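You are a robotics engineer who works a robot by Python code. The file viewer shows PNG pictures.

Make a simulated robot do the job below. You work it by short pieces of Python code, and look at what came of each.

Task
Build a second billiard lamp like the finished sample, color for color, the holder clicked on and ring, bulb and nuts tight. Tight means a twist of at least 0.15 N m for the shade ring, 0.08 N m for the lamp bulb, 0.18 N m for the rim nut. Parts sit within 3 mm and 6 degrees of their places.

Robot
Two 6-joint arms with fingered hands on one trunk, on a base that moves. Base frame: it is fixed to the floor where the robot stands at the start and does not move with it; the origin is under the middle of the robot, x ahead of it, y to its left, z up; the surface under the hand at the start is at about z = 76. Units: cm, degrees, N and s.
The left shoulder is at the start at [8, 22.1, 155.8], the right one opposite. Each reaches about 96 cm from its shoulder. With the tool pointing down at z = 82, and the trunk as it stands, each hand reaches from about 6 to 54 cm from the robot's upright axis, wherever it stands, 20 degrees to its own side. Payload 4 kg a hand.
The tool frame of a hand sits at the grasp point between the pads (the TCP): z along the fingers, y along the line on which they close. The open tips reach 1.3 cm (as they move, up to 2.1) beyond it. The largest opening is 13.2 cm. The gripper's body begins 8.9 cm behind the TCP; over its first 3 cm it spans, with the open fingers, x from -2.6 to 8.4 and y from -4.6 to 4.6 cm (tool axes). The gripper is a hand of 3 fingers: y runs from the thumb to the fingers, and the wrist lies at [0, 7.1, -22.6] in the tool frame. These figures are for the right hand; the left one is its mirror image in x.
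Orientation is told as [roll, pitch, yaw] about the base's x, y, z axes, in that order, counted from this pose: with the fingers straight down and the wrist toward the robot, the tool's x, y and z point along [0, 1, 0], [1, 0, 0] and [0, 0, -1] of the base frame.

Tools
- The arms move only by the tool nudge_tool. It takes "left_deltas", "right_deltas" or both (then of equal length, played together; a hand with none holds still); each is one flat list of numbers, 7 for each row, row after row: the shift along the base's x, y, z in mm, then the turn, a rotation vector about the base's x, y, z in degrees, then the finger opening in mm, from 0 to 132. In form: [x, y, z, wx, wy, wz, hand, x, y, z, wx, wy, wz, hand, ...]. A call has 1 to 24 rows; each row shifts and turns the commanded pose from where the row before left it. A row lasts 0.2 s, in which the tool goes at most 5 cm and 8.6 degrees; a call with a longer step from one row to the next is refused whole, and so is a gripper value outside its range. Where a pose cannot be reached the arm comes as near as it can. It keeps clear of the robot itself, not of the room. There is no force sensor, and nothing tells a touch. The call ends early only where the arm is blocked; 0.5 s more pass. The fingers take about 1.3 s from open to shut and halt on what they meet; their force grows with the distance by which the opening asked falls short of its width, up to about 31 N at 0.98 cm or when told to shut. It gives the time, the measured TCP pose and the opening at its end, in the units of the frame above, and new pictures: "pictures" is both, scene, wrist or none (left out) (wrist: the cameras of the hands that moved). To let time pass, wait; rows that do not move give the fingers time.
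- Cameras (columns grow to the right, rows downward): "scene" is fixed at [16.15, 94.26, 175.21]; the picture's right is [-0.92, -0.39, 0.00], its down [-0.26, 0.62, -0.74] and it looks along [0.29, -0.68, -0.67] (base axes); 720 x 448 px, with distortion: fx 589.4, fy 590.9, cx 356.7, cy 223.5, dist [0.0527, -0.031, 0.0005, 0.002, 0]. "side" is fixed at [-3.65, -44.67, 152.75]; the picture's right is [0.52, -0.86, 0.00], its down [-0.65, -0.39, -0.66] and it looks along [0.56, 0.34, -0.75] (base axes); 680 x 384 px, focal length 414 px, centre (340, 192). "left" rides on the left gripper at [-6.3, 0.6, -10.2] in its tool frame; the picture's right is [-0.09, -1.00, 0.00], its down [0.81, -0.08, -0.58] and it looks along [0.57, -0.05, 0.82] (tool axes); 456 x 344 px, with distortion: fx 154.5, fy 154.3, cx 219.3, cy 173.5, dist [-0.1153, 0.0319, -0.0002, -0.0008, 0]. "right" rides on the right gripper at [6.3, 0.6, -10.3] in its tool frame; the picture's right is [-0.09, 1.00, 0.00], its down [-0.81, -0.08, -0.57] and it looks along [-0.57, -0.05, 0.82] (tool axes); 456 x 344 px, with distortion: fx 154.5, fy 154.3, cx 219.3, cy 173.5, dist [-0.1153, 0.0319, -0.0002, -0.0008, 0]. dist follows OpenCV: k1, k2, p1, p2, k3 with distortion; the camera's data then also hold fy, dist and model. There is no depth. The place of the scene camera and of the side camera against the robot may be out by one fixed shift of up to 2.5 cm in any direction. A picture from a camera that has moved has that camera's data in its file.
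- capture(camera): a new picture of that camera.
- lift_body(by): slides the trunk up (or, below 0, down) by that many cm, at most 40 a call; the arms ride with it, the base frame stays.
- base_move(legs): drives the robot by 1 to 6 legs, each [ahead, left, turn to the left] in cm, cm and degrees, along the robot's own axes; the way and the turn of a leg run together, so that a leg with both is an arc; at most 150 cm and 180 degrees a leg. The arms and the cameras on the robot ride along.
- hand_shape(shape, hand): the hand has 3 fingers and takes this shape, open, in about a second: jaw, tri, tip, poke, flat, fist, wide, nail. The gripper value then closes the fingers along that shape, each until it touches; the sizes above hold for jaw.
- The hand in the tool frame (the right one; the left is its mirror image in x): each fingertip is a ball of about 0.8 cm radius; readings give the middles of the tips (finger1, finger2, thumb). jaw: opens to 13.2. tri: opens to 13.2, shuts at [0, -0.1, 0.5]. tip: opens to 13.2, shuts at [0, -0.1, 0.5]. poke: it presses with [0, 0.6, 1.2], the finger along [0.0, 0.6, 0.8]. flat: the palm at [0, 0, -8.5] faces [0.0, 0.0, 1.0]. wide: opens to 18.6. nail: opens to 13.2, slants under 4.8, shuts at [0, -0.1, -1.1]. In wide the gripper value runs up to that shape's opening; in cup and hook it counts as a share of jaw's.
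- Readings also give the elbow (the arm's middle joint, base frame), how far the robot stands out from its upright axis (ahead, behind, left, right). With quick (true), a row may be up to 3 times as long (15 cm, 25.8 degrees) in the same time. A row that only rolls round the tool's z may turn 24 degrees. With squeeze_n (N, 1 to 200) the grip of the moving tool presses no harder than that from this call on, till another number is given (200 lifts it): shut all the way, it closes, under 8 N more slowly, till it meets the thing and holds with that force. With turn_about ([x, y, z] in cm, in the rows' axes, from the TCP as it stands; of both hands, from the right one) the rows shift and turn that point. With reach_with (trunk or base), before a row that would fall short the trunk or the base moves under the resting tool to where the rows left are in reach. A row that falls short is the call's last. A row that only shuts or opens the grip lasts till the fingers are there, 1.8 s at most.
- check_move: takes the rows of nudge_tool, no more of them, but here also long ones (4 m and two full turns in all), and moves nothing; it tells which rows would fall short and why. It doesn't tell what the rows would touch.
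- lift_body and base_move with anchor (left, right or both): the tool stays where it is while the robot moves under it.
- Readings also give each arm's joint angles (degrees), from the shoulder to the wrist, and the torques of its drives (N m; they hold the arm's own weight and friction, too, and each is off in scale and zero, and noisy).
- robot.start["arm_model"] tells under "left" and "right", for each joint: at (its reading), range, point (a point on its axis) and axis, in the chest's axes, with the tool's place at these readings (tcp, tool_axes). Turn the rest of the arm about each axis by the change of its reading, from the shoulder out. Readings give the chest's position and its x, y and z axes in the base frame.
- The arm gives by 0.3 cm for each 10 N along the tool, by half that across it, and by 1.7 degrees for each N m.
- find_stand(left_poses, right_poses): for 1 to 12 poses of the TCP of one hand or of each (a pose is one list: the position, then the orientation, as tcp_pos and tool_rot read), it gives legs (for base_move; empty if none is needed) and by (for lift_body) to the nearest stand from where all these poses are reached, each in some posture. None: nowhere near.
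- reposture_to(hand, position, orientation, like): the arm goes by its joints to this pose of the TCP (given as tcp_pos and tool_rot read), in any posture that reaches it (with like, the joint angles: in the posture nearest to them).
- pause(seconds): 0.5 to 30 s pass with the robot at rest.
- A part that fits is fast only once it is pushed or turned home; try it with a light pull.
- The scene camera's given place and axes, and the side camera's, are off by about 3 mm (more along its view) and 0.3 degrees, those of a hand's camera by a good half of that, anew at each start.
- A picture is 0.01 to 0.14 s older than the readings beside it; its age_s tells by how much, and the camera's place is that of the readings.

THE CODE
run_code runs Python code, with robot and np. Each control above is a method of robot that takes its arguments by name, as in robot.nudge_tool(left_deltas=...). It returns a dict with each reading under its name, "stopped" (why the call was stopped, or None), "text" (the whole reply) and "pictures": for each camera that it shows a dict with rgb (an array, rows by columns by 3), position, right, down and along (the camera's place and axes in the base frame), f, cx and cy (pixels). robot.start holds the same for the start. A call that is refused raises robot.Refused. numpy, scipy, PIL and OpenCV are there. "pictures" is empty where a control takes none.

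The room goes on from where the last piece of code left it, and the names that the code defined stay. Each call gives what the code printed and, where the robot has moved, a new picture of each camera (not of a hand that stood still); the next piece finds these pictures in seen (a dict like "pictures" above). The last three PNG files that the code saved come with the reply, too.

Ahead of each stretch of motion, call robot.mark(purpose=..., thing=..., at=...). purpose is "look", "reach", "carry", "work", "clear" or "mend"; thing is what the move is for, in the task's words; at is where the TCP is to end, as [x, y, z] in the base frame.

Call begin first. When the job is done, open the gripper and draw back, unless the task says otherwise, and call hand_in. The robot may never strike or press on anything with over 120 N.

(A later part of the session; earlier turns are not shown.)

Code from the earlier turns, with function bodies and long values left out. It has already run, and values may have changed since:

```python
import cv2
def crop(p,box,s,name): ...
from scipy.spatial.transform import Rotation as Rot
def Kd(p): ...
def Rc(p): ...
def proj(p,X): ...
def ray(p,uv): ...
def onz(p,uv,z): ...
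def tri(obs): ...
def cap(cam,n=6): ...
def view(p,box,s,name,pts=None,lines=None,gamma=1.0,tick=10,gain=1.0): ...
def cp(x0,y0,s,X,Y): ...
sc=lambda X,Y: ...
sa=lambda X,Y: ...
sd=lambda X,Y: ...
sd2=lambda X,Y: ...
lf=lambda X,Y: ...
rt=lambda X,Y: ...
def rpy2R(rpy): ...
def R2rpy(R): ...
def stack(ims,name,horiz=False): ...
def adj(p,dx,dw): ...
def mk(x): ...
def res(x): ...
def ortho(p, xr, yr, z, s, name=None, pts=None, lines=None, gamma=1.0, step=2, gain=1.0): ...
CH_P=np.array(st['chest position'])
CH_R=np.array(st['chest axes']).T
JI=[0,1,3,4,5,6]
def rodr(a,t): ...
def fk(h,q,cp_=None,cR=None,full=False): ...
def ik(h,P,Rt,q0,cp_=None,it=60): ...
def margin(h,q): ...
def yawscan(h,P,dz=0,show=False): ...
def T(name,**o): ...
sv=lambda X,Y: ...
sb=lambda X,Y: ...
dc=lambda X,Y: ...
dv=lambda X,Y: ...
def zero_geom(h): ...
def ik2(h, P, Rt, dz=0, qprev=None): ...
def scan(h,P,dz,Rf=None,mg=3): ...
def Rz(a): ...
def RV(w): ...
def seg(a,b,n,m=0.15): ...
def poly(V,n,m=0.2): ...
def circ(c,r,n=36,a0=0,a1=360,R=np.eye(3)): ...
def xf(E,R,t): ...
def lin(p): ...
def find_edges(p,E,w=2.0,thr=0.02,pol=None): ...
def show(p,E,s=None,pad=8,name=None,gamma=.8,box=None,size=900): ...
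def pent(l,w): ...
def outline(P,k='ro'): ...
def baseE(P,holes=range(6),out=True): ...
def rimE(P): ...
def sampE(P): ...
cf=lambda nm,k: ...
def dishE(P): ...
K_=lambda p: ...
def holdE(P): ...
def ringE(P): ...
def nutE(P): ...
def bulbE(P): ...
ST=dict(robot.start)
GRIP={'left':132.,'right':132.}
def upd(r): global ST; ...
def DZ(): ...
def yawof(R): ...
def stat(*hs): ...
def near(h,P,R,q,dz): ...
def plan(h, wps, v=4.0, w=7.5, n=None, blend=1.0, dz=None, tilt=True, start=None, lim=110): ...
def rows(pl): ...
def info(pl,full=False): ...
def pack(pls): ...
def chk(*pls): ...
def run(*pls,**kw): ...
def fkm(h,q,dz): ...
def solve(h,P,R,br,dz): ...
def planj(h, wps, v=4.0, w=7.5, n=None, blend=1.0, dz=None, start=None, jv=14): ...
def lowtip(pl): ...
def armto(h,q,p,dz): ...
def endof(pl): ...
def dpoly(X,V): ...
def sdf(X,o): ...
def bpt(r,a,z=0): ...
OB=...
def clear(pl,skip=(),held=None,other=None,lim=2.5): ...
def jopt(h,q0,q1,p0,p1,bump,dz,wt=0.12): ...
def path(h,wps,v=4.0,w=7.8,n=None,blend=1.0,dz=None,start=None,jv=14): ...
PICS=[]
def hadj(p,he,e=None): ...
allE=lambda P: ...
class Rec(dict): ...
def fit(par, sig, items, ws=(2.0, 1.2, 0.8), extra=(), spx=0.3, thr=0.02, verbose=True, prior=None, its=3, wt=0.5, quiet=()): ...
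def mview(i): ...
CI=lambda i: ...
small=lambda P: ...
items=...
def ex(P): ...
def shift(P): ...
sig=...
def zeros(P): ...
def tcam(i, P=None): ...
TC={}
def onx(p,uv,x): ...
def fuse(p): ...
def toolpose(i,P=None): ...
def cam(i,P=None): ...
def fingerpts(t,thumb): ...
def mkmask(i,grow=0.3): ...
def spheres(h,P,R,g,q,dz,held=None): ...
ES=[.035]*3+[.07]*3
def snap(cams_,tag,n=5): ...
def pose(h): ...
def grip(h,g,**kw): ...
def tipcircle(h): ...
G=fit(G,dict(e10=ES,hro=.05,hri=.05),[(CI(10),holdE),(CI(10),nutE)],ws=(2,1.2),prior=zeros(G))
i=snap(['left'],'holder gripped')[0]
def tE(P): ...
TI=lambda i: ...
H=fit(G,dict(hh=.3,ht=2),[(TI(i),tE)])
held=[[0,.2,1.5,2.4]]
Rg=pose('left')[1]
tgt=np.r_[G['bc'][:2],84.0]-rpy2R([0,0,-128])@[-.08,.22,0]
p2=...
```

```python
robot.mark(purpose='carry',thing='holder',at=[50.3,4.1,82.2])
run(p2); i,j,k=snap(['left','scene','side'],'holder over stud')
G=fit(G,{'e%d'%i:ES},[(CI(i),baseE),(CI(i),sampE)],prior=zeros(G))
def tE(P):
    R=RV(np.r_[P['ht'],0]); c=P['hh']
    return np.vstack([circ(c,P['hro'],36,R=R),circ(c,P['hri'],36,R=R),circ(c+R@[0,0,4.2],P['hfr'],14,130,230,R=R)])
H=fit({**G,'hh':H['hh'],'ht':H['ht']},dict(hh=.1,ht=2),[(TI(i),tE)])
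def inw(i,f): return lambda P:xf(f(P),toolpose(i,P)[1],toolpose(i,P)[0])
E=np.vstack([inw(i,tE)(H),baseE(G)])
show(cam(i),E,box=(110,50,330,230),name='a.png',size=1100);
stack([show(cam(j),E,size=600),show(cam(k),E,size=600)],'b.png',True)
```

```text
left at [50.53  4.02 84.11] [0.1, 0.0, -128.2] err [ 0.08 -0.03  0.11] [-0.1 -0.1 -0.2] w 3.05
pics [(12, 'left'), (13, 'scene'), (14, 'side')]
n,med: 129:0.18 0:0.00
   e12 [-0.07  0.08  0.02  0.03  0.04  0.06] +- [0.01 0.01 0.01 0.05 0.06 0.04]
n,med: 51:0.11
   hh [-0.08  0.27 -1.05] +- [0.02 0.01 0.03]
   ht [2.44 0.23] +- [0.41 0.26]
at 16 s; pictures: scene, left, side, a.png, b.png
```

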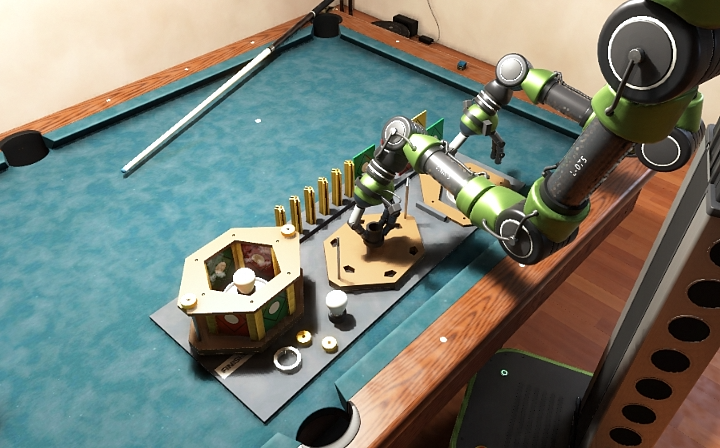

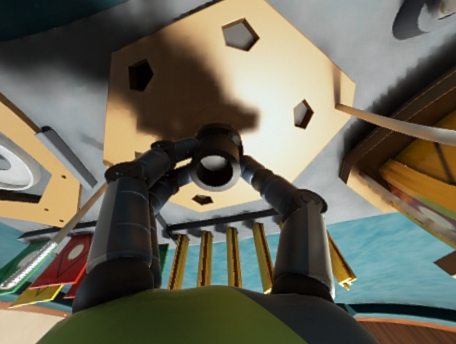

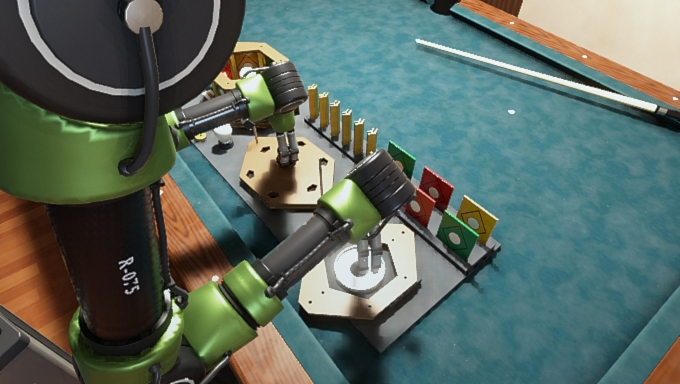

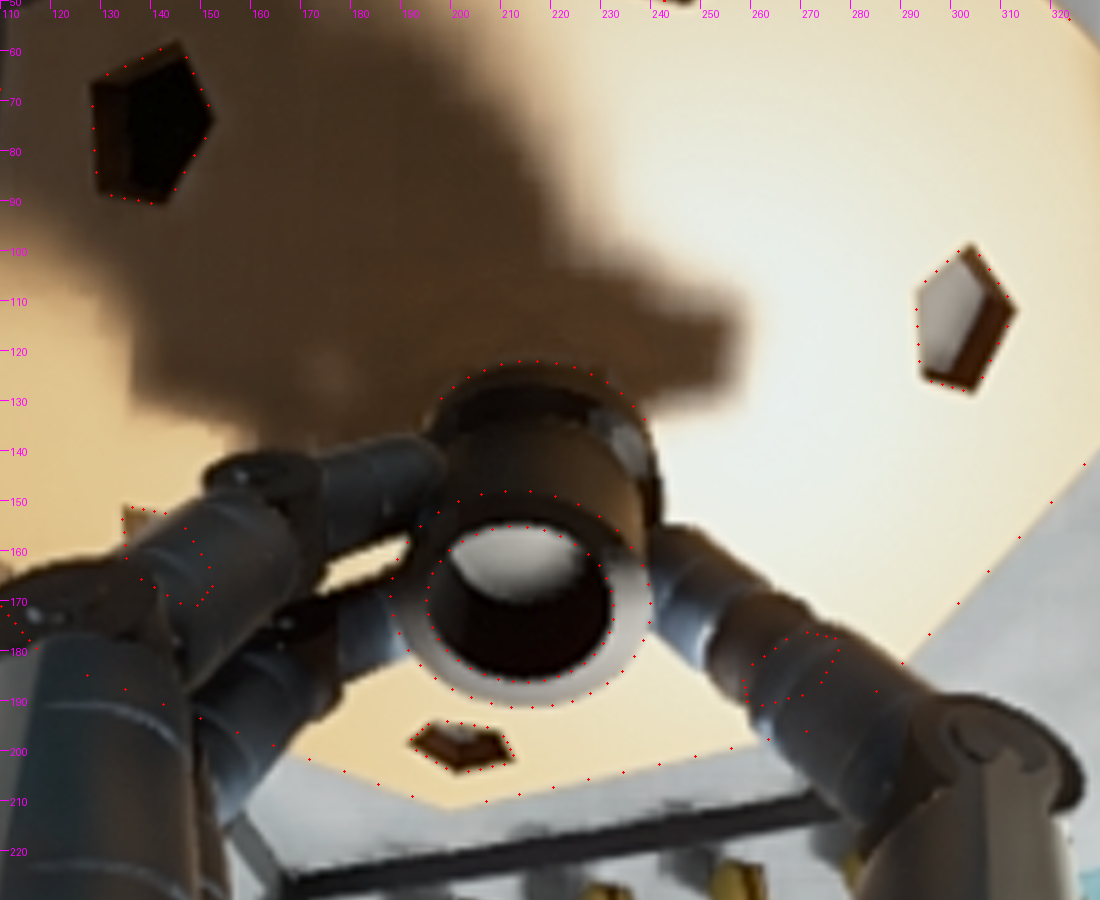

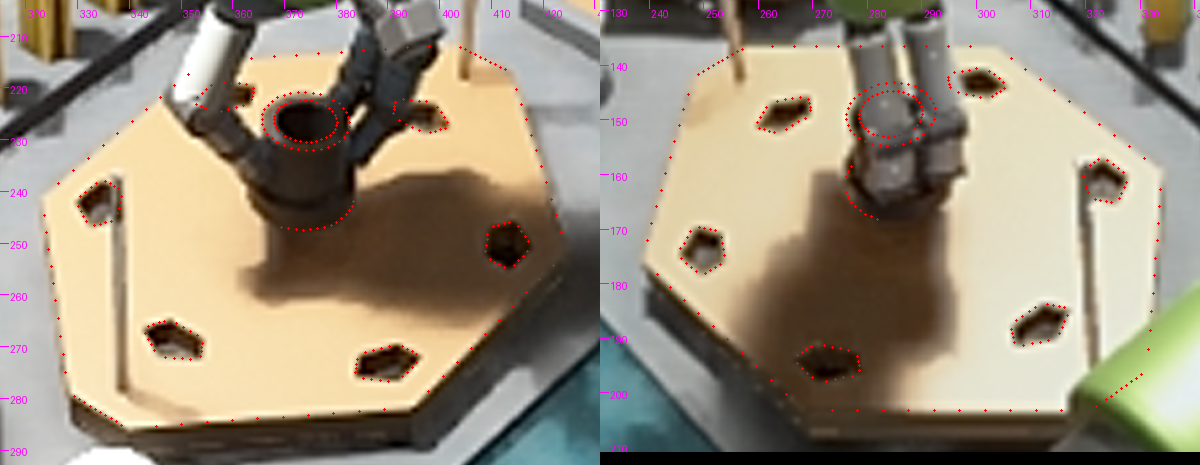

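```python
def level(Rt,Rh):
    # smallest turn of the tool that makes the held axis (tool frame Rh[:,2]) point straight down
    a=Rt@Rh[:,2]; v=np.cross(a,[0,0,-1.]); return Rot.from_rotvec(v/max(np.linalg.norm(v),1e-9)*np.arcsin(min(1,np.linalg.norm(v)))).as_matrix()@Rt
Rh=RV(np.r_[H['ht'],0]); hb=H['hh']+Rh@[0,0,4.2]
P,R=pose('left'); print('bottom now',(P+R@hb).round(2))
R1=level(R,Rh); tgt=np.r_[G['bc'][:2],80.1]-R1@hb
run(path('left',[(tgt,R1,None)],v=1,w=3,blend=.5)); i=snap(['left'],'holder aligned')[0]
G=fit(G,{'e%d'%i:ES},[(CI(i),baseE)],prior=zeros(G))
P,R=pose('left'); print('bottom now',(P+R@hb).round(2),'stud',G['bc'].round(2),'axis',(R@Rh[:,2]).round(3))
```

```text
bottom now [50.33  4.07 81.01]
  left at [50.56  4.1  83.12] [-0.1, -2.4, -128.1] err [ 0.11  0.04 -0.12] [-0.  -0.1  0.1] w 3.12
pics [(15, 'left')]
n,med: 130:0.20
   e15 [-0.08  0.06  0.04  0.05  0.01  0.03] +- [0.01 0.01 0.01 0.05 0.06 0.04]
bottom now [50.21  4.01 80.09] stud [50.25  3.92 78.99] axis [ 0.003 -0.    -1.   ]
at 17 s; pictures: scene, left, side
```

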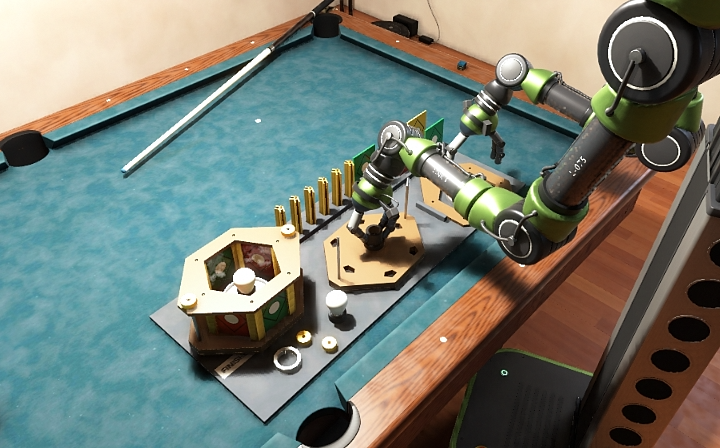

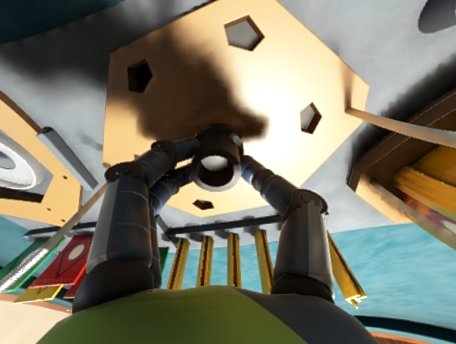

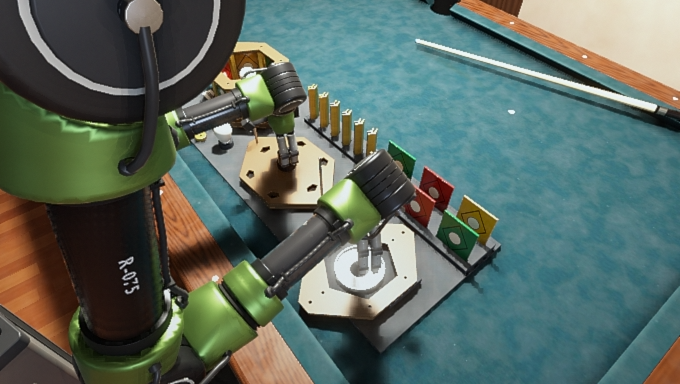

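```python
def force(h,ref):
    q=np.array(ST[h+'_joint angles']); p,R,pts,axs=fk(h,q,np.array(ST['chest position']),CH_R,True)
    J=np.r_[np.cross(axs,p-pts).T/100,axs.T]; dt=(np.array(ST[h+'_joint torques'])-np.array(ref[h+'_joint torques']))[JI]
    W=1/np.array([.6,.8,.6,.15,.15,.06]); A=-J.T*W[:,None]; lam=np.diag([.02]*3+[3]*3)
    f=np.linalg.lstsq(np.vstack([A,lam]),np.r_[dt*W,np.zeros(6)],rcond=None)[0]
    return 'F %s M %s dtq %s'%(f[:3].round(1),f[3:].round(2),dt.round(2))
def rel(h,d,n=1,w=(0,0,0),g=None,**kw):
    g=GRIP[h] if g is None else g; row=list(np.array(d,float)*10/n)+list(np.array(w,float)/n)+[float(g)]
    r=upd(robot.nudge_tool(**{h+'_deltas':[float(x) for x in row]*n},**kw)); GRIP[h]=float(g); return r
def relrows(h,rws,**kw):
    r=upd(robot.nudge_tool(**{h+'_deltas':[float(x) for rw in rws for x in rw]},**kw)); GRIP[h]=float(rws[-1][6]); return r
REF=dict(ST); P0_=pose('left')[0]
robot.mark(purpose='work',thing='holder (press onto the stud)',at=[50.4,4.0,81.8])
relrows('left',[[.45,-.85,0,0,0,0,0],[0,0,-2,0,0,0,0],[0,0,-3,0,0,0,0],[0,0,-3,0,0,0,0],[0,0,-3,0,0,0,0],[0,0,-3,0,0,0,0]])
i=snap(['left'],'holder pressed 1')[0]
G=fit(G,{'e%d'%i:ES},[(CI(i),baseE)],prior=zeros(G)); H=fit({**G,'hh':H['hh'],'ht':H['ht']},dict(hh=.1,ht=2),[(TI(i),tE)])
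P,R=pose('left'); Rh=RV(np.r_[H['ht'],0]); print('moved',(P-P0_).round(2),'top',(P+R@H['hh']).round(2),'bottom',(P+R@(H['hh']+Rh@[0,0,4.2])).round(2),force('left',REF),ST['left_fingertips'])
show(cam(i),np.vstack([inw(i,tE)(H),baseE(G)]),box=(150,90,290,210),name='a.png',size=700,gamma=.6);
```

```text
pics [(16, 'left')]
n,med: 130:0.20
   e16 [-0.09  0.04  0.01  0.01  0.02  0.05] +- [0.01 0.01 0.01 0.05 0.06 0.04]
n,med: 40:0.09
   hh [ 0.02  0.14 -1.17] +- [0.02 0.01 0.03]
   ht [ 1.04 -3.1 ] +- [0.84 0.33]
moved [ 0.13 -0.16 -0.75] top [50.49  3.9  83.66] bottom [50.26  3.96 79.47] F [-2.3  0.4 15. ] M [-0.01 -0.21 -0.07] dtq [ 0.48 -4.98 -5.38  0.85  0.13  0.13] [[-1.27, 2.21, 0.45], [1.14, 2.11, 0.37], [0.02, -2.2, 0.25]]
at 18 s; pictures: scene, left, side, a.png
```

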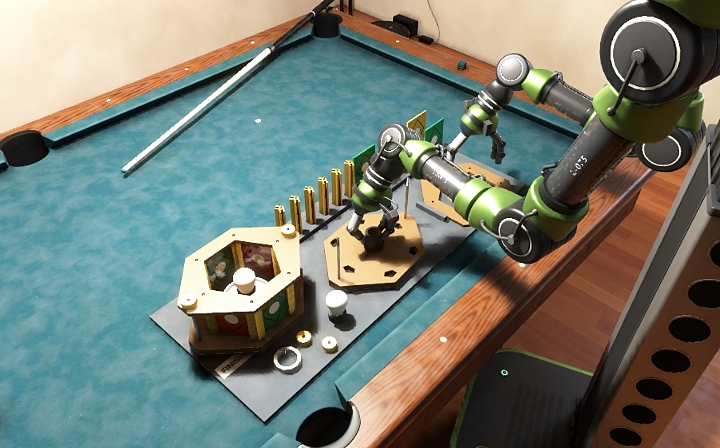

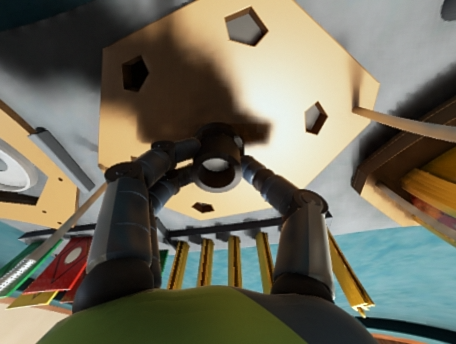

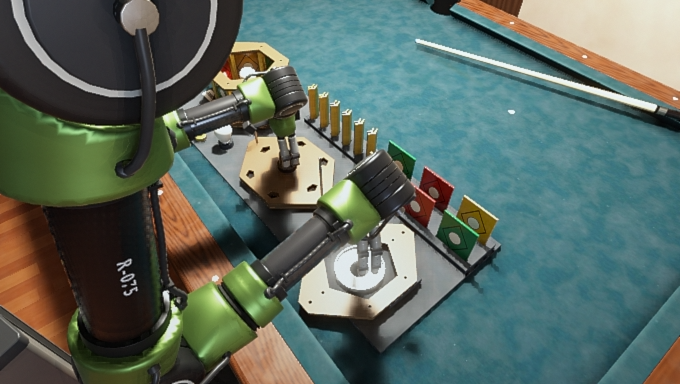

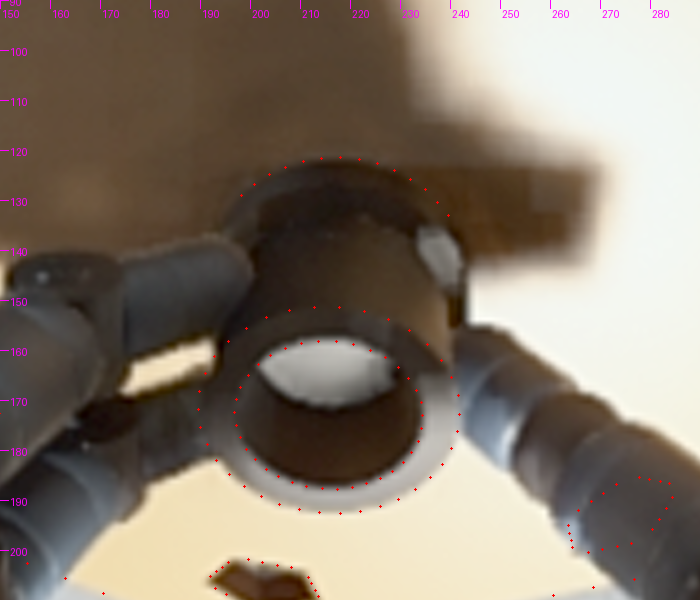

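```python
G.update(stc=np.r_[G['bc'][:2],79.7],str=.45)
def cylE(p,c,r,z0,z1,n=3):
    d=np.array(c[:2])-p['position'][:2]; D_=np.linalg.norm(d); a=np.arctan2(d[1],d[0]); da=np.arccos(-r/D_)
    return np.vstack([seg([c[0]+r*np.cos(a+s*da),c[1]+r*np.sin(a+s*da),z0],[c[0]+r*np.cos(a+s*da),c[1]+r*np.sin(a+s*da),z1],n) for s in(1,-1)]),np.degrees(a)
def studE(i):
    def f(P):
        E,a=cylE(cam(i),P['stc'],P['str'],G['bc'][2],P['stc'][2])
        return np.vstack([E,circ(P['stc'],P['str'],12),circ(np.r_[P['stc'][:2],G['bc'][2]],P['str'],5,a+110,a+250)])
    return f
stack([stack([show(cam(i),studE(i)(G),size=330,pad=5,gamma=1.5) for i in ids],None,True) for ids in ((0,1,2,4),(5,6,7))],'a.png')
stack([stack([view(cam(i),np.r_[proj(cam(i),G['stc'])[0]-8,proj(cam(i),G['stc'])[0]+8],20,None,gamma=1.5) for i in ids],None,True) for ids in ((0,1,2,4),(5,6,7))],'b.png')
```

```text
at 18 s; pictures: a.png, b.png
```

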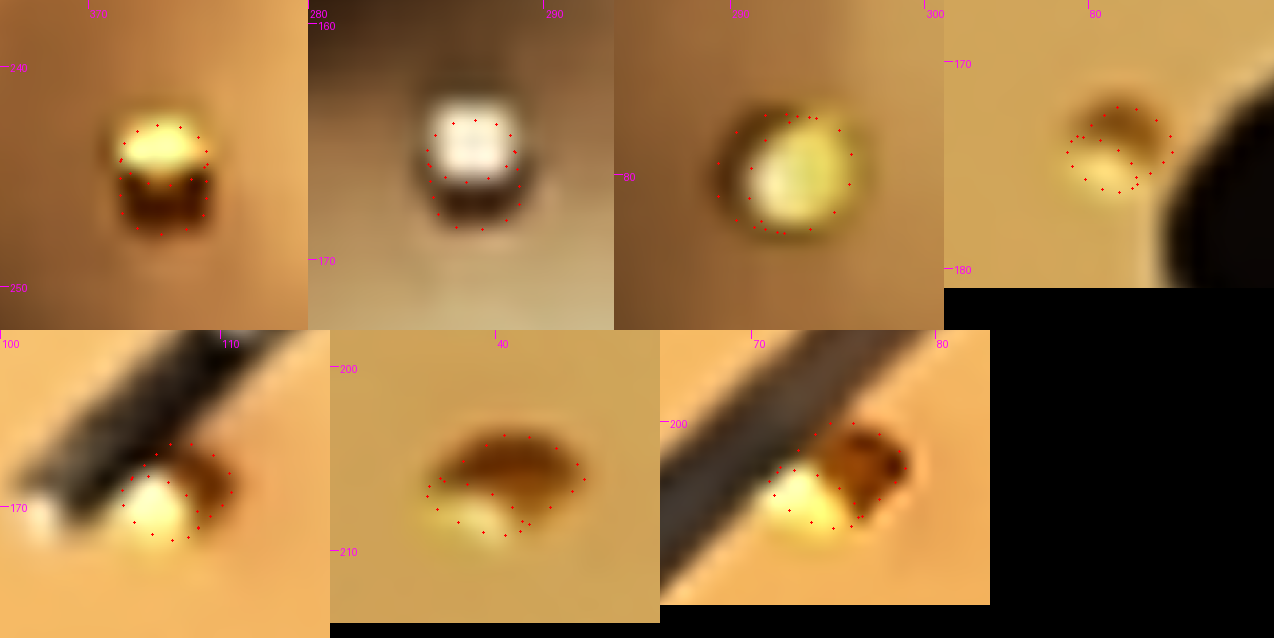

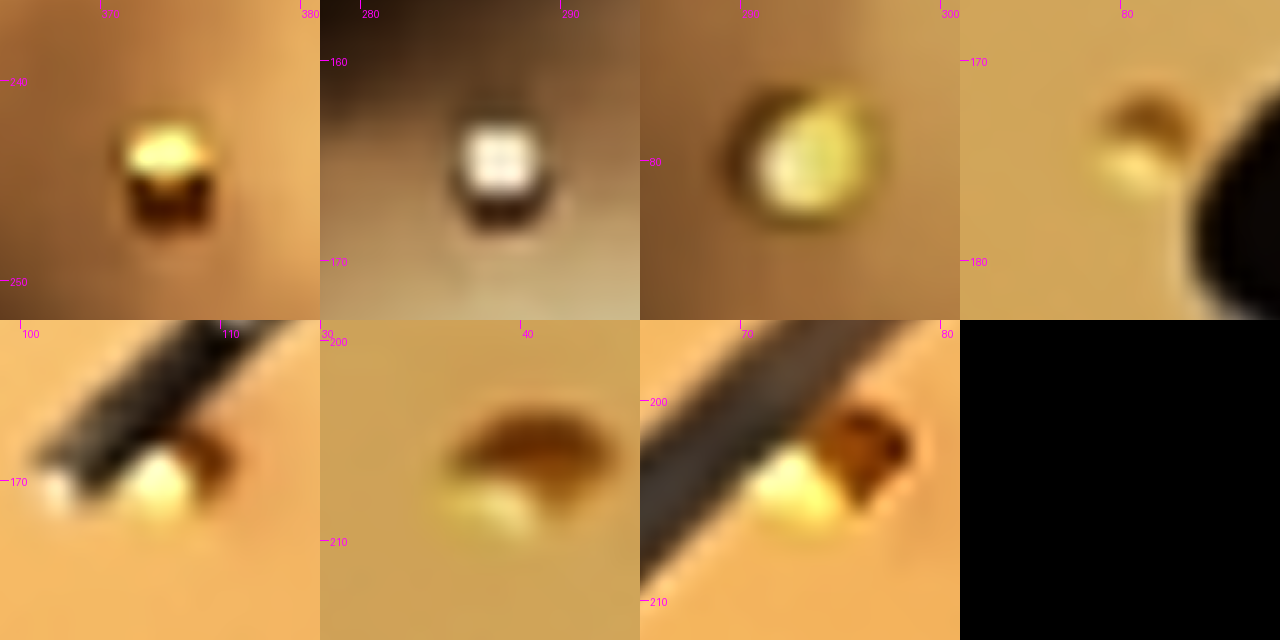

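```python
relrows('left',[[-1.5,0.3,-1,0,0,0,0],[-.5,0,-2,0,0,0,0],[0,0,-2,0,0,0,0]])
def hcheck(tag):
    global G,H
    i=snap(['left'],tag)[0]
    G=fit(G,{'e%d'%i:ES},[(CI(i),baseE)],prior=zeros(G),verbose=False); H=fit({**G,'hh':H['hh'],'ht':H['ht']},dict(hh=.1,ht=2),[(TI(i),tE)])
    P,R=pose('left'); Rh=RV(np.r_[H['ht'],0]); print('moved',(P-P0_).round(2),'top',(P+R@H['hh']).round(2),'bottom',(P+R@(H['hh']+Rh@[0,0,4.2])).round(2),force('left',REF),ST['left_fingertips'])
    show(cam(i),np.vstack([inw(i,tE)(H),baseE(G)]),box=(150,90,290,210),name='a.png',size=600,gamma=.6);
hcheck('holder pressed 2')
```

```text
pics [(17, 'left')]
n,med: 38:0.11
   hh [-0.05  0.16 -1.19] +- [0.04 0.01 0.06]
   ht [ 1.07 -1.11] +- [0.81 0.77]
moved [ 0.01 -0.14 -1.15] top [50.3   3.94 83.29] bottom [50.19  3.92 79.09] F [-0.8  1.8 15.8] M [-0.05  0.01 -0.04] dtq [-0.69 -6.16 -5.29  1.19  0.18  0.17] [[-1.27, 2.21, 0.45], [1.14, 2.11, 0.37], [0.02, -2.2, 0.25]]
at 19 s; pictures: scene, left, side, a.png
```

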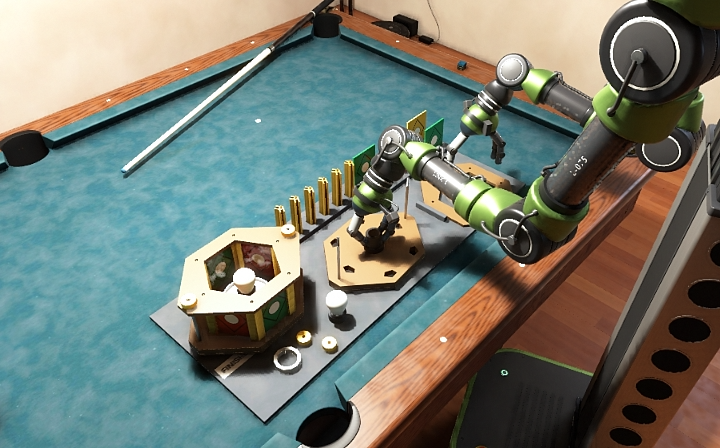

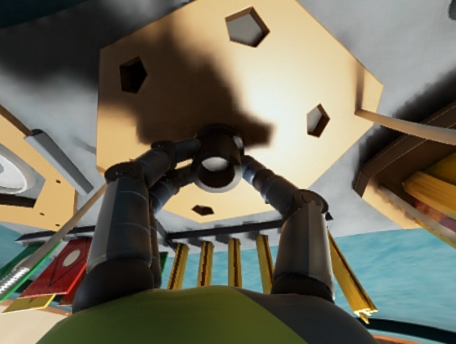

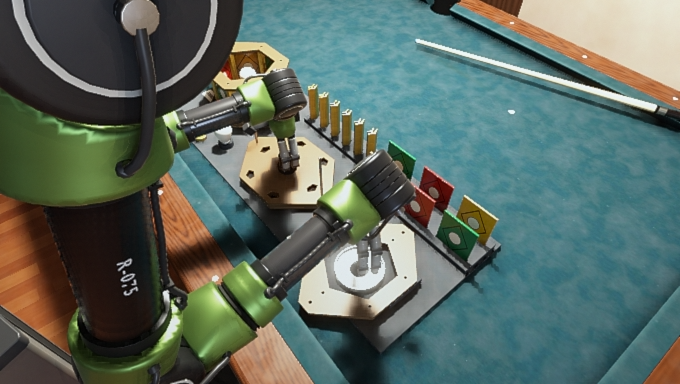

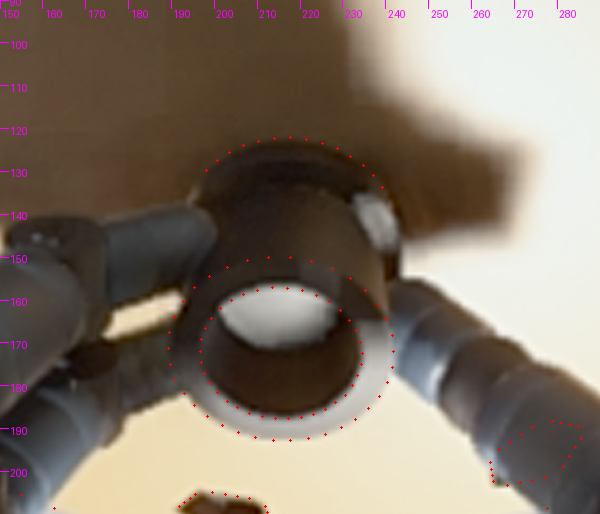

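```python
relrows('left',[[0,0,-2,0,0,0,0],[0,0,-2,0,0,0,0]]); hcheck('holder pressed 3')
```

```text
pics [(18, 'left')]
n,med: 39:0.08
   hh [-0.07  0.23 -1.24] +- [0.04 0.01 0.06]
   ht [ 1.32 -0.6 ] +- [0.83 0.77]
moved [ 0.03 -0.11 -1.24] top [50.26  3.93 83.23] bottom [50.21  3.9  79.04] F [-0.4  2.1 21.4] M [ 0.01 -0.05 -0.01] dtq [-0.74 -8.83 -7.32  1.71  0.09  0.12] [[-1.22, 2.33, 0.42], [1.21, 2.18, 0.43], [-0.04, -2.21, 0.25]]
at 20 s; pictures: scene, side, a.png
```

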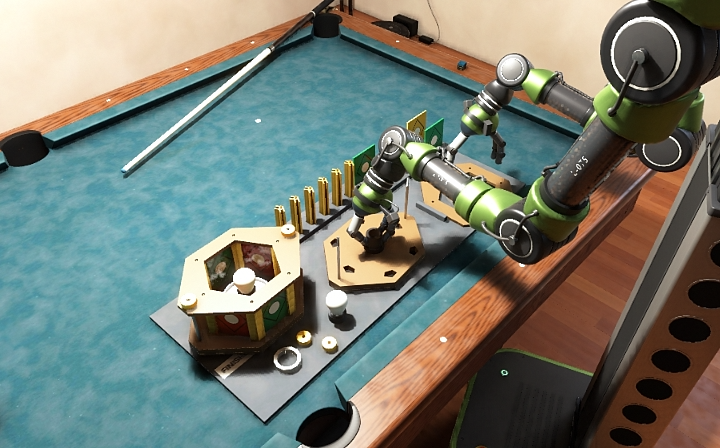

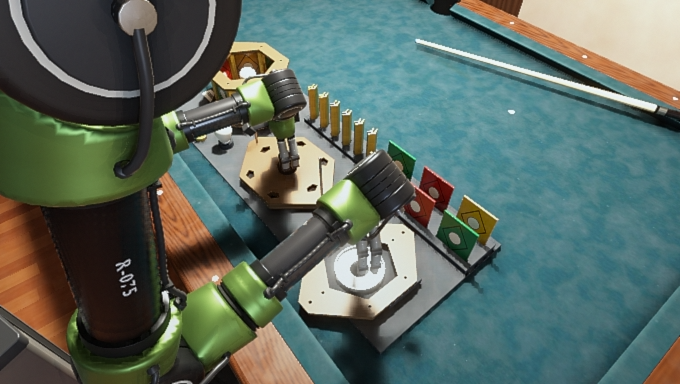

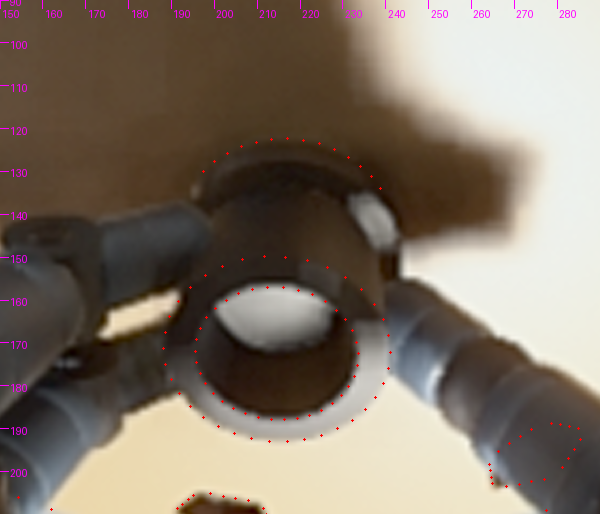

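```python
robot.mark(purpose='work',thing='holder (light pull)',at=[50.4,4.0,82.2])
relrows('left',[[0,0,5,0,0,0,0],[0,0,5,0,0,0,0],[0,0,3,0,0,0,0],[0,0,2,0,0,0,0]]); hcheck('holder pulled')
```

```text
pics [(19, 'left')]
n,med: 38:0.10
   hh [-0.1   0.23 -1.15] +- [0.04 0.01 0.06]
   ht [ 1.67 -0.67] +- [0.84 0.78]
moved [-0.01 -0.09 -1.09] top [50.2   3.97 83.31] bottom [50.13  3.96 79.11] F [ 5.2 -1.2 -7.2] M [0.02 0.17 0.03] dtq [-0.59 -0.31  1.77 -0.16 -0.89 -0.37] [[-1.3, 2.24, 0.5], [1.17, 2.2, 0.48], [-0.04, -2.21, 0.25]]
at 21 s; pictures: scene, side, a.png
```

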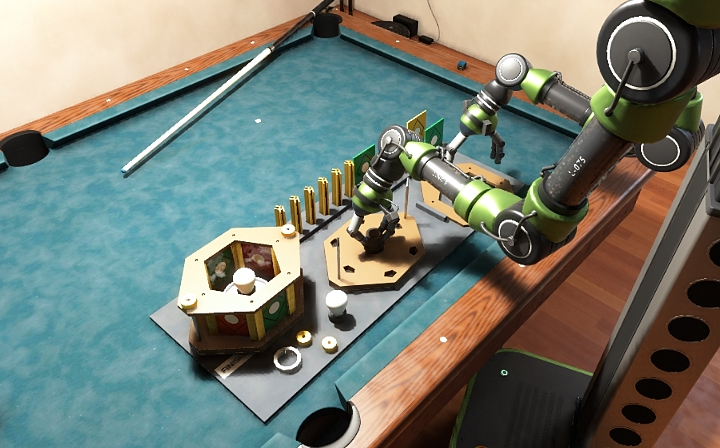

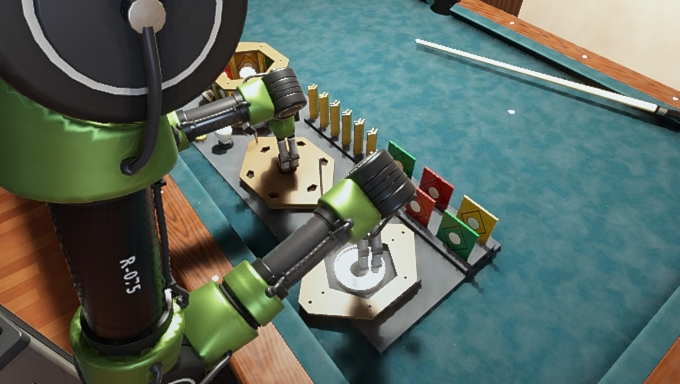

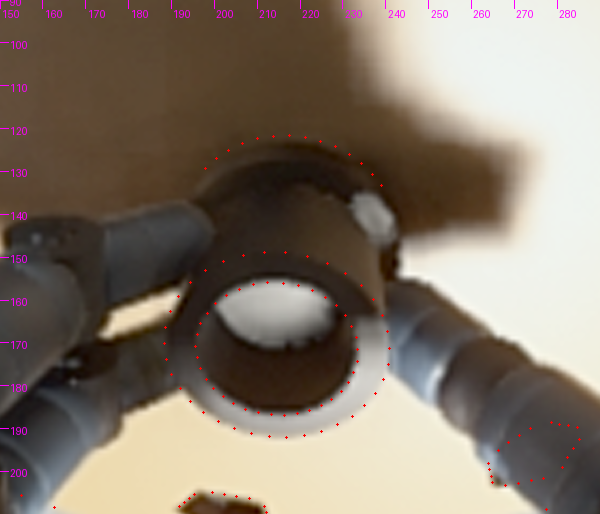

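```python
def sphE(p,S_):
    E=[]
    for s in S_:
        v=s[:3]-p['position']; v/=np.linalg.norm(v); a=np.cross(v,[0,0,1.]); a/=np.linalg.norm(a); b=np.cross(v,a); E.append(circ(s[:3],s[3],40,R=np.c_[a,b,v]))
    return np.vstack(E)
def handover(i,h,size=480):
    s=PICS[i]['st']; P=np.array(s[h+'_tcp_pos']); R=rpy2R(s[h+'_tool_rot']); S_,nm=spheres(h,P,R,s[h+'_width']*10,np.full(7,np.nan),0)
    return show(cam(i),sphE(cam(i),S_[[0,6,9,15,18,24,27,28,29,30,31]]),size=size,gamma=.7)
stack([stack([handover(0,'left'),handover(1,'right'),handover(8,'left'),handover(8,'right')],None,True),stack([handover(13,'left'),handover(14,'left'),handover(9,'right')],None,True)],'a.png')
```

```text
at 21 s; pictures: a.png
```

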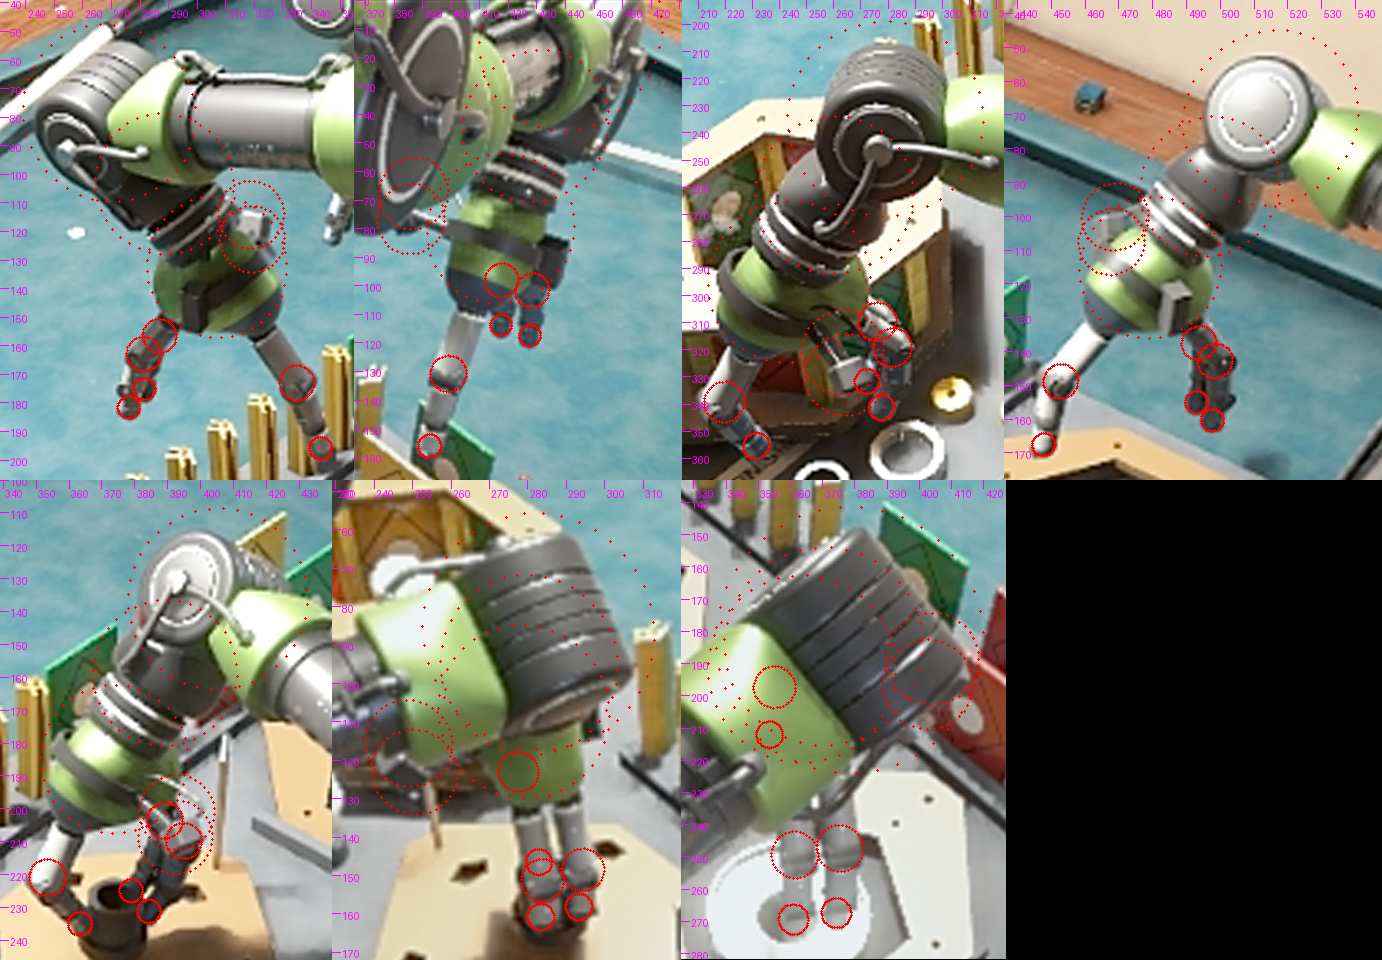

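```python
def spheres(h,P,R,g,q,dz,held=None):
    y=g/20+.85; m=-1 if h=='left' else 1; s=[]
    for x,sg in ((1.2,1),(-1.2,1),(0,-1)):
        J=fingerpts(np.array([x,sg*y,.5]),sg<0); rr=[.8,.95,1.2,1.2]
        for a in range(3):
            for f in (0,.33,.67): s.append(np.r_[J[a]+(J[a+1]-J[a])*f,rr[a]+(rr[a+1]-rr[a])*f])
    s+=[[0,-1.9,-11.6,2.9],[0,1.9,-11.6,2.9],[0,0,-14,3.1],[-m*3.2,1,-12,1.6],[m*6.5,.6,-11,2.1],[0,3,-17.5,3.4],[0,7.1,-22.6,5.2]]
    nm=['finger']*27+['palm']*3+['box','cam','flange','wrist']
    if held is not None: s+=list(held); nm+=['held']*len(held)
    s=np.array(s,float); s[:,:3]=s[:,:3]@R.T+P
    if not np.isnan(q).any():
        pts=fk(h,q,CH_P+[0,0,dz],CH_R,True)[2]
        s=np.vstack([s]+[np.r_[pts[2]+(pts[4]-pts[2])*f,5.5] for f in (0,.25,.5,.75)]); nm+=['arm']*4
    return s,nm
OB['holder']=('c',G['bc'],83.25,1.9)
robot.mark(purpose='clear',thing='holder',at=[50.4,4.0,86.5])
relrows('left',[[0,0,-3,0,0,0,52]]); print(ST['left_width'],ST['left_tcp_pos'])
P,R=pose('left'); Rg=rpy2R([0,0,-140]); tl=np.r_[G['gc'][:2],81.0]-Rg@[0,.1,0]
pl=path('left',[(P+[0,0,4.5],None,54,'c',2.5),((44.5,15,88),None,None),((46,31,88),-138,60),(tl+[-.8,-.3,3],Rg,60),(tl,None,None,'c',2)],blend=1.3); info(pl); clear(pl,skip=['tray'])
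p3=path('left',[(tl-[0,0,2.85],None,None)],start=endof(pl)); clear(p3,skip=['tray','ring']); info(p3)
Rr=rpy2R([0,0,-139]); tr=np.r_[G['dc'][:2],80.8]+Rr@[0,-.13,0]
pr=path('right',[(tr,Rr,108)],v=1.5); info(pr)
```

```text
4.98 [50.21, 3.97, 82.06]
left 16 rows; max step 39.8 mm 2.5 deg min margin 22 max dq 8 end q [  16.    8.    0.   83.  -19.  -55. -150.] max tilt 2
  clear left {'base': (1.6, 'finger', 0), 'holder': (0.7, 'finger', 0), 'rodL': (2.3, 'finger', 5), 'sample': (2.0, 'palm', 16), 'ring': (2.0, 'finger', 16), 'nut2': (2.0, 'finger', 16)}
  clear left {'sample': (1.2, 'palm', 3), 'nut2': (0.5, 'finger', 3), 'nut1': (2.0, 'finger', 3)}
left 3 rows; max step 13.6 mm 0.0 deg min margin 23 max dq 3 end q [  16.    8.    0.   78.  -20.  -50. -147.] max tilt 0
right 7 rows; max step 14.5 mm 0.1 deg min margin 23 max dq 3 end q [ 17. -22.   0. 112.  36. -70. 115.] max tilt 0
at 22 s; pictures: scene, left, side
```

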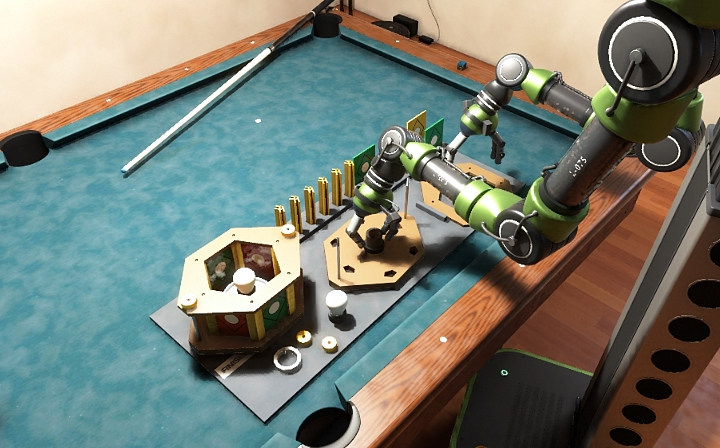

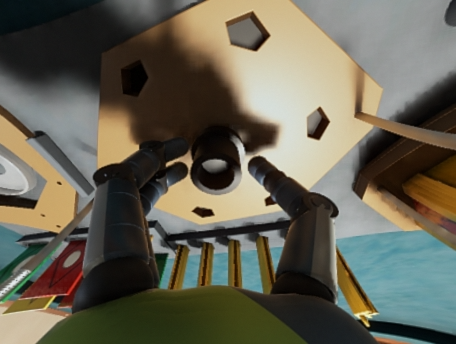

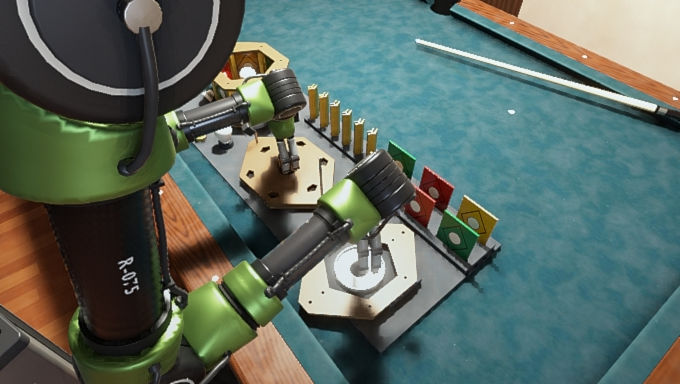

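```python
snap(['left'],'holder released')
robot.mark(purpose='reach',thing='shade ring (left hand) and reflector dish (right hand)',at=[54.8,38.1,78.2])
run(pl,pr); il,ir,js,jd=snap(['left','right','scene','side'],'over ring and dish')
def hold2E(P): return np.vstack([circ(np.r_[P['bc'][:2],P['hz']],P['hro'],30),circ(np.r_[P['bc'][:2],P['hz']],P['hri'],30)])
def ring12(c,R,th,ro,n=3): return poly(np.array([c+R@Rz(th+30*k)@[ro,0,0] for k in range(12)]),n)
G['hz']=83.2
items+=[(CI(10),holdE),(CI(10),nutE),(CI(12),baseE),(CI(15),baseE),(CI(20),baseE),(CI(20),hold2E),(CI(il),lambda P:np.vstack([ringE(P),nutE(P)])),(CI(il),baseE),(CI(ir),rimE),(CI(ir),dishE),(CI(ir),baseE),(CI(js),hold2E),(CI(jd),hold2E)]
for i in (10,12,15,20,il,ir): sig['e%d'%i]=ES
sig['hz']=.3
QU=['hl','hw','rv','ro','ex','ey','ri','hro','hri','hfr','gro','gri','nr','drh','dro','dri','cS','cD','sc','sth','hc','hfz']
G=fit(G,sig,items,extra=[ex,shift],prior=zeros(G),ws=(1.5,.8),quiet=QU)
stack([show(cam(il),ringE(G),size=650,pad=25),show(cam(ir),np.vstack([dishE(G),rimE(G)[80:]]),size=650,pad=15)],'a.png',True)
for h in ('left','right'): P,R=pose(h); print(h,P.round(2),R2rpy(R).round(1),'part in tool',((G['gc' if h=='left' else 'dc']-P)@R).round(2),ST[h+'_fingertips'])
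```

```text
pics [(20, 'left')]
  left at [54.83 38.2  80.94] [-0.3, -0.1, -140.1] err [-0.02  0.11 -0.06] [ 0.2  0.3 -0.1] w 5.89
  right at [ 35.85 -24.51  80.89] [0.1, 0.2, -139.1] err [ 0.01 -0.11  0.09] [ 0.1 -0.2 -0.1] w 10.87
pics [(21, 'left'), (22, 'right'), (23, 'scene'), (24, 'side')]
n,med: 197:0.10 195:0.14 167:0.13 16:0.10 103:0.09 135:0.09 75:0.18 130:0.12 127:0.09 128:0.17 110:0.09 128:0.11 115:0.10 117:0.10 117:0.18 91:0.13 78:0.13 25:0.07 82:0.08 88:0.18 90:0.15 84:0.16 95:0.16 140:0.10 138:0.19 127:0.15 101:0.18 56:0.12 16:0.16 130:0.10 131:0.11 139:0.11 46:0.12 56:0.24 49:0.11 81:0.09 101:0.18 62:0.12 54:0.09 59:0.11
   bc [50.26  3.89 78.99] +- [0.02 0.02 0.05]
   bth 74.615 +- [0.04]
   rc [ 35.76 -24.48  78.47] +- [0.02 0.03 0.06]
   rth -18.947 +- [0.07]
   rt [-4.49  1.46] +- [0.07 0.06]
   he_left [ 0.11 -0.14 -0.14 -0.09  0.07 -0.04] +- [0.02 0.04 0.05 0.04 0.04 0.04]
   he_right [ 0.11  0.12 -0.29 -0.07  0.06 -0.05] +- [0.03 0.05 0.05 0.05 0.05 0.05]
   dc [ 35.76 -24.51  77.07] +- [0.03 0.03 0.06]
   dzl 77.91 +- [0.06]
   gc [54.77 38.02 78.  ] +- [0.03 0.03 0.06]
   n1 [48.82 31.61 78.07] +- [0.03 0.03 0.06]
   n2 [54.09 32.29 78.12] +- [0.03 0.04 0.07]
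   e2 [ 0.01  0.02  0.01 -0.    0.01 -0.01] +- [0.03 0.03 0.02 0.05 0.05 0.04]
   e3 [ 0.01 -0.02  0.01 -0.01 -0.02  0.  ] +- [0.03 0.03 0.03 0.06 0.06 0.05]
   e4 [ 0.04 -0.   -0.02  0.03 -0.01 -0.04] +- [0.02 0.02 0.02 0.04 0.05 0.04]
   e5 [-0.01 -0.01  0.03  0.02 -0.   -0.08] +- [0.03 0.02 0.02 0.05 0.05 0.04]
   e6 [-0.01 -0.05  0.03 -0.08  0.   -0.05] +- [0.02 0.02 0.02 0.04 0.06 0.04]
   e7 [ 0.04  0.01  0.    0.01 -0.07  0.02] +- [0.02 0.02 0.02 0.05 0.05 0.04]
   e10 [-0.01  0.01 -0.02  0.02 -0.01 -0.  ] +- [0.02 0.02 0.02 0.06 0.07 0.06]
   e12 [-0.03  0.04  0.    0.01  0.02  0.05] +- [0.02 0.02 0.02 0.05 0.06 0.05]
   e15 [-0.03  0.01  0.03  0.04  0.    0.01] +- [0.02 0.02 0.02 0.05 0.06 0.05]
   e20 [ 0.03  0.02 -0.03 -0.01 -0.01  0.03] +- [0.02 0.02 0.02 0.05 0.05 0.04]
   e21 [-0.   -0.   -0.01 -0.02 -0.01  0.02] +- [0.02 0.02 0.02 0.04 0.06 0.04]
   e22 [-0.01 -0.01 -0.03 -0.03  0.05  0.07] +- [0.02 0.02 0.02 0.05 0.05 0.05]
   hz 83.2 +- [0.05]
   extra [-1.2 -0.   0.2  0.2 -0.6  0.2 -0.6  0.   0.2  0.1 -0.4  0.2 -0.  -1.1
  0.6 -0.6 -0.6 -0.4]
   extra [ 0.3  0.5 -0.4]
left [54.82 38.22 80.94] [  -0.3   -0.2 -140. ] part in tool [0.13 0.16 2.94] [[-1.19, 3.71, 0.53], [1.18, 3.73, 0.53], [0.0, -3.77, 0.36]]
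right [ 35.85 -24.45  80.86] [ 1.00e-01  1.00e-01 -1.39e+02] part in tool [-0.01  0.12  3.78] [[1.2, 6.17, 0.48], [-1.22, 6.22, 0.57], [0.0, -6.27, 0.42]]
at 26 s; pictures: scene, right, left, side, a.png
```

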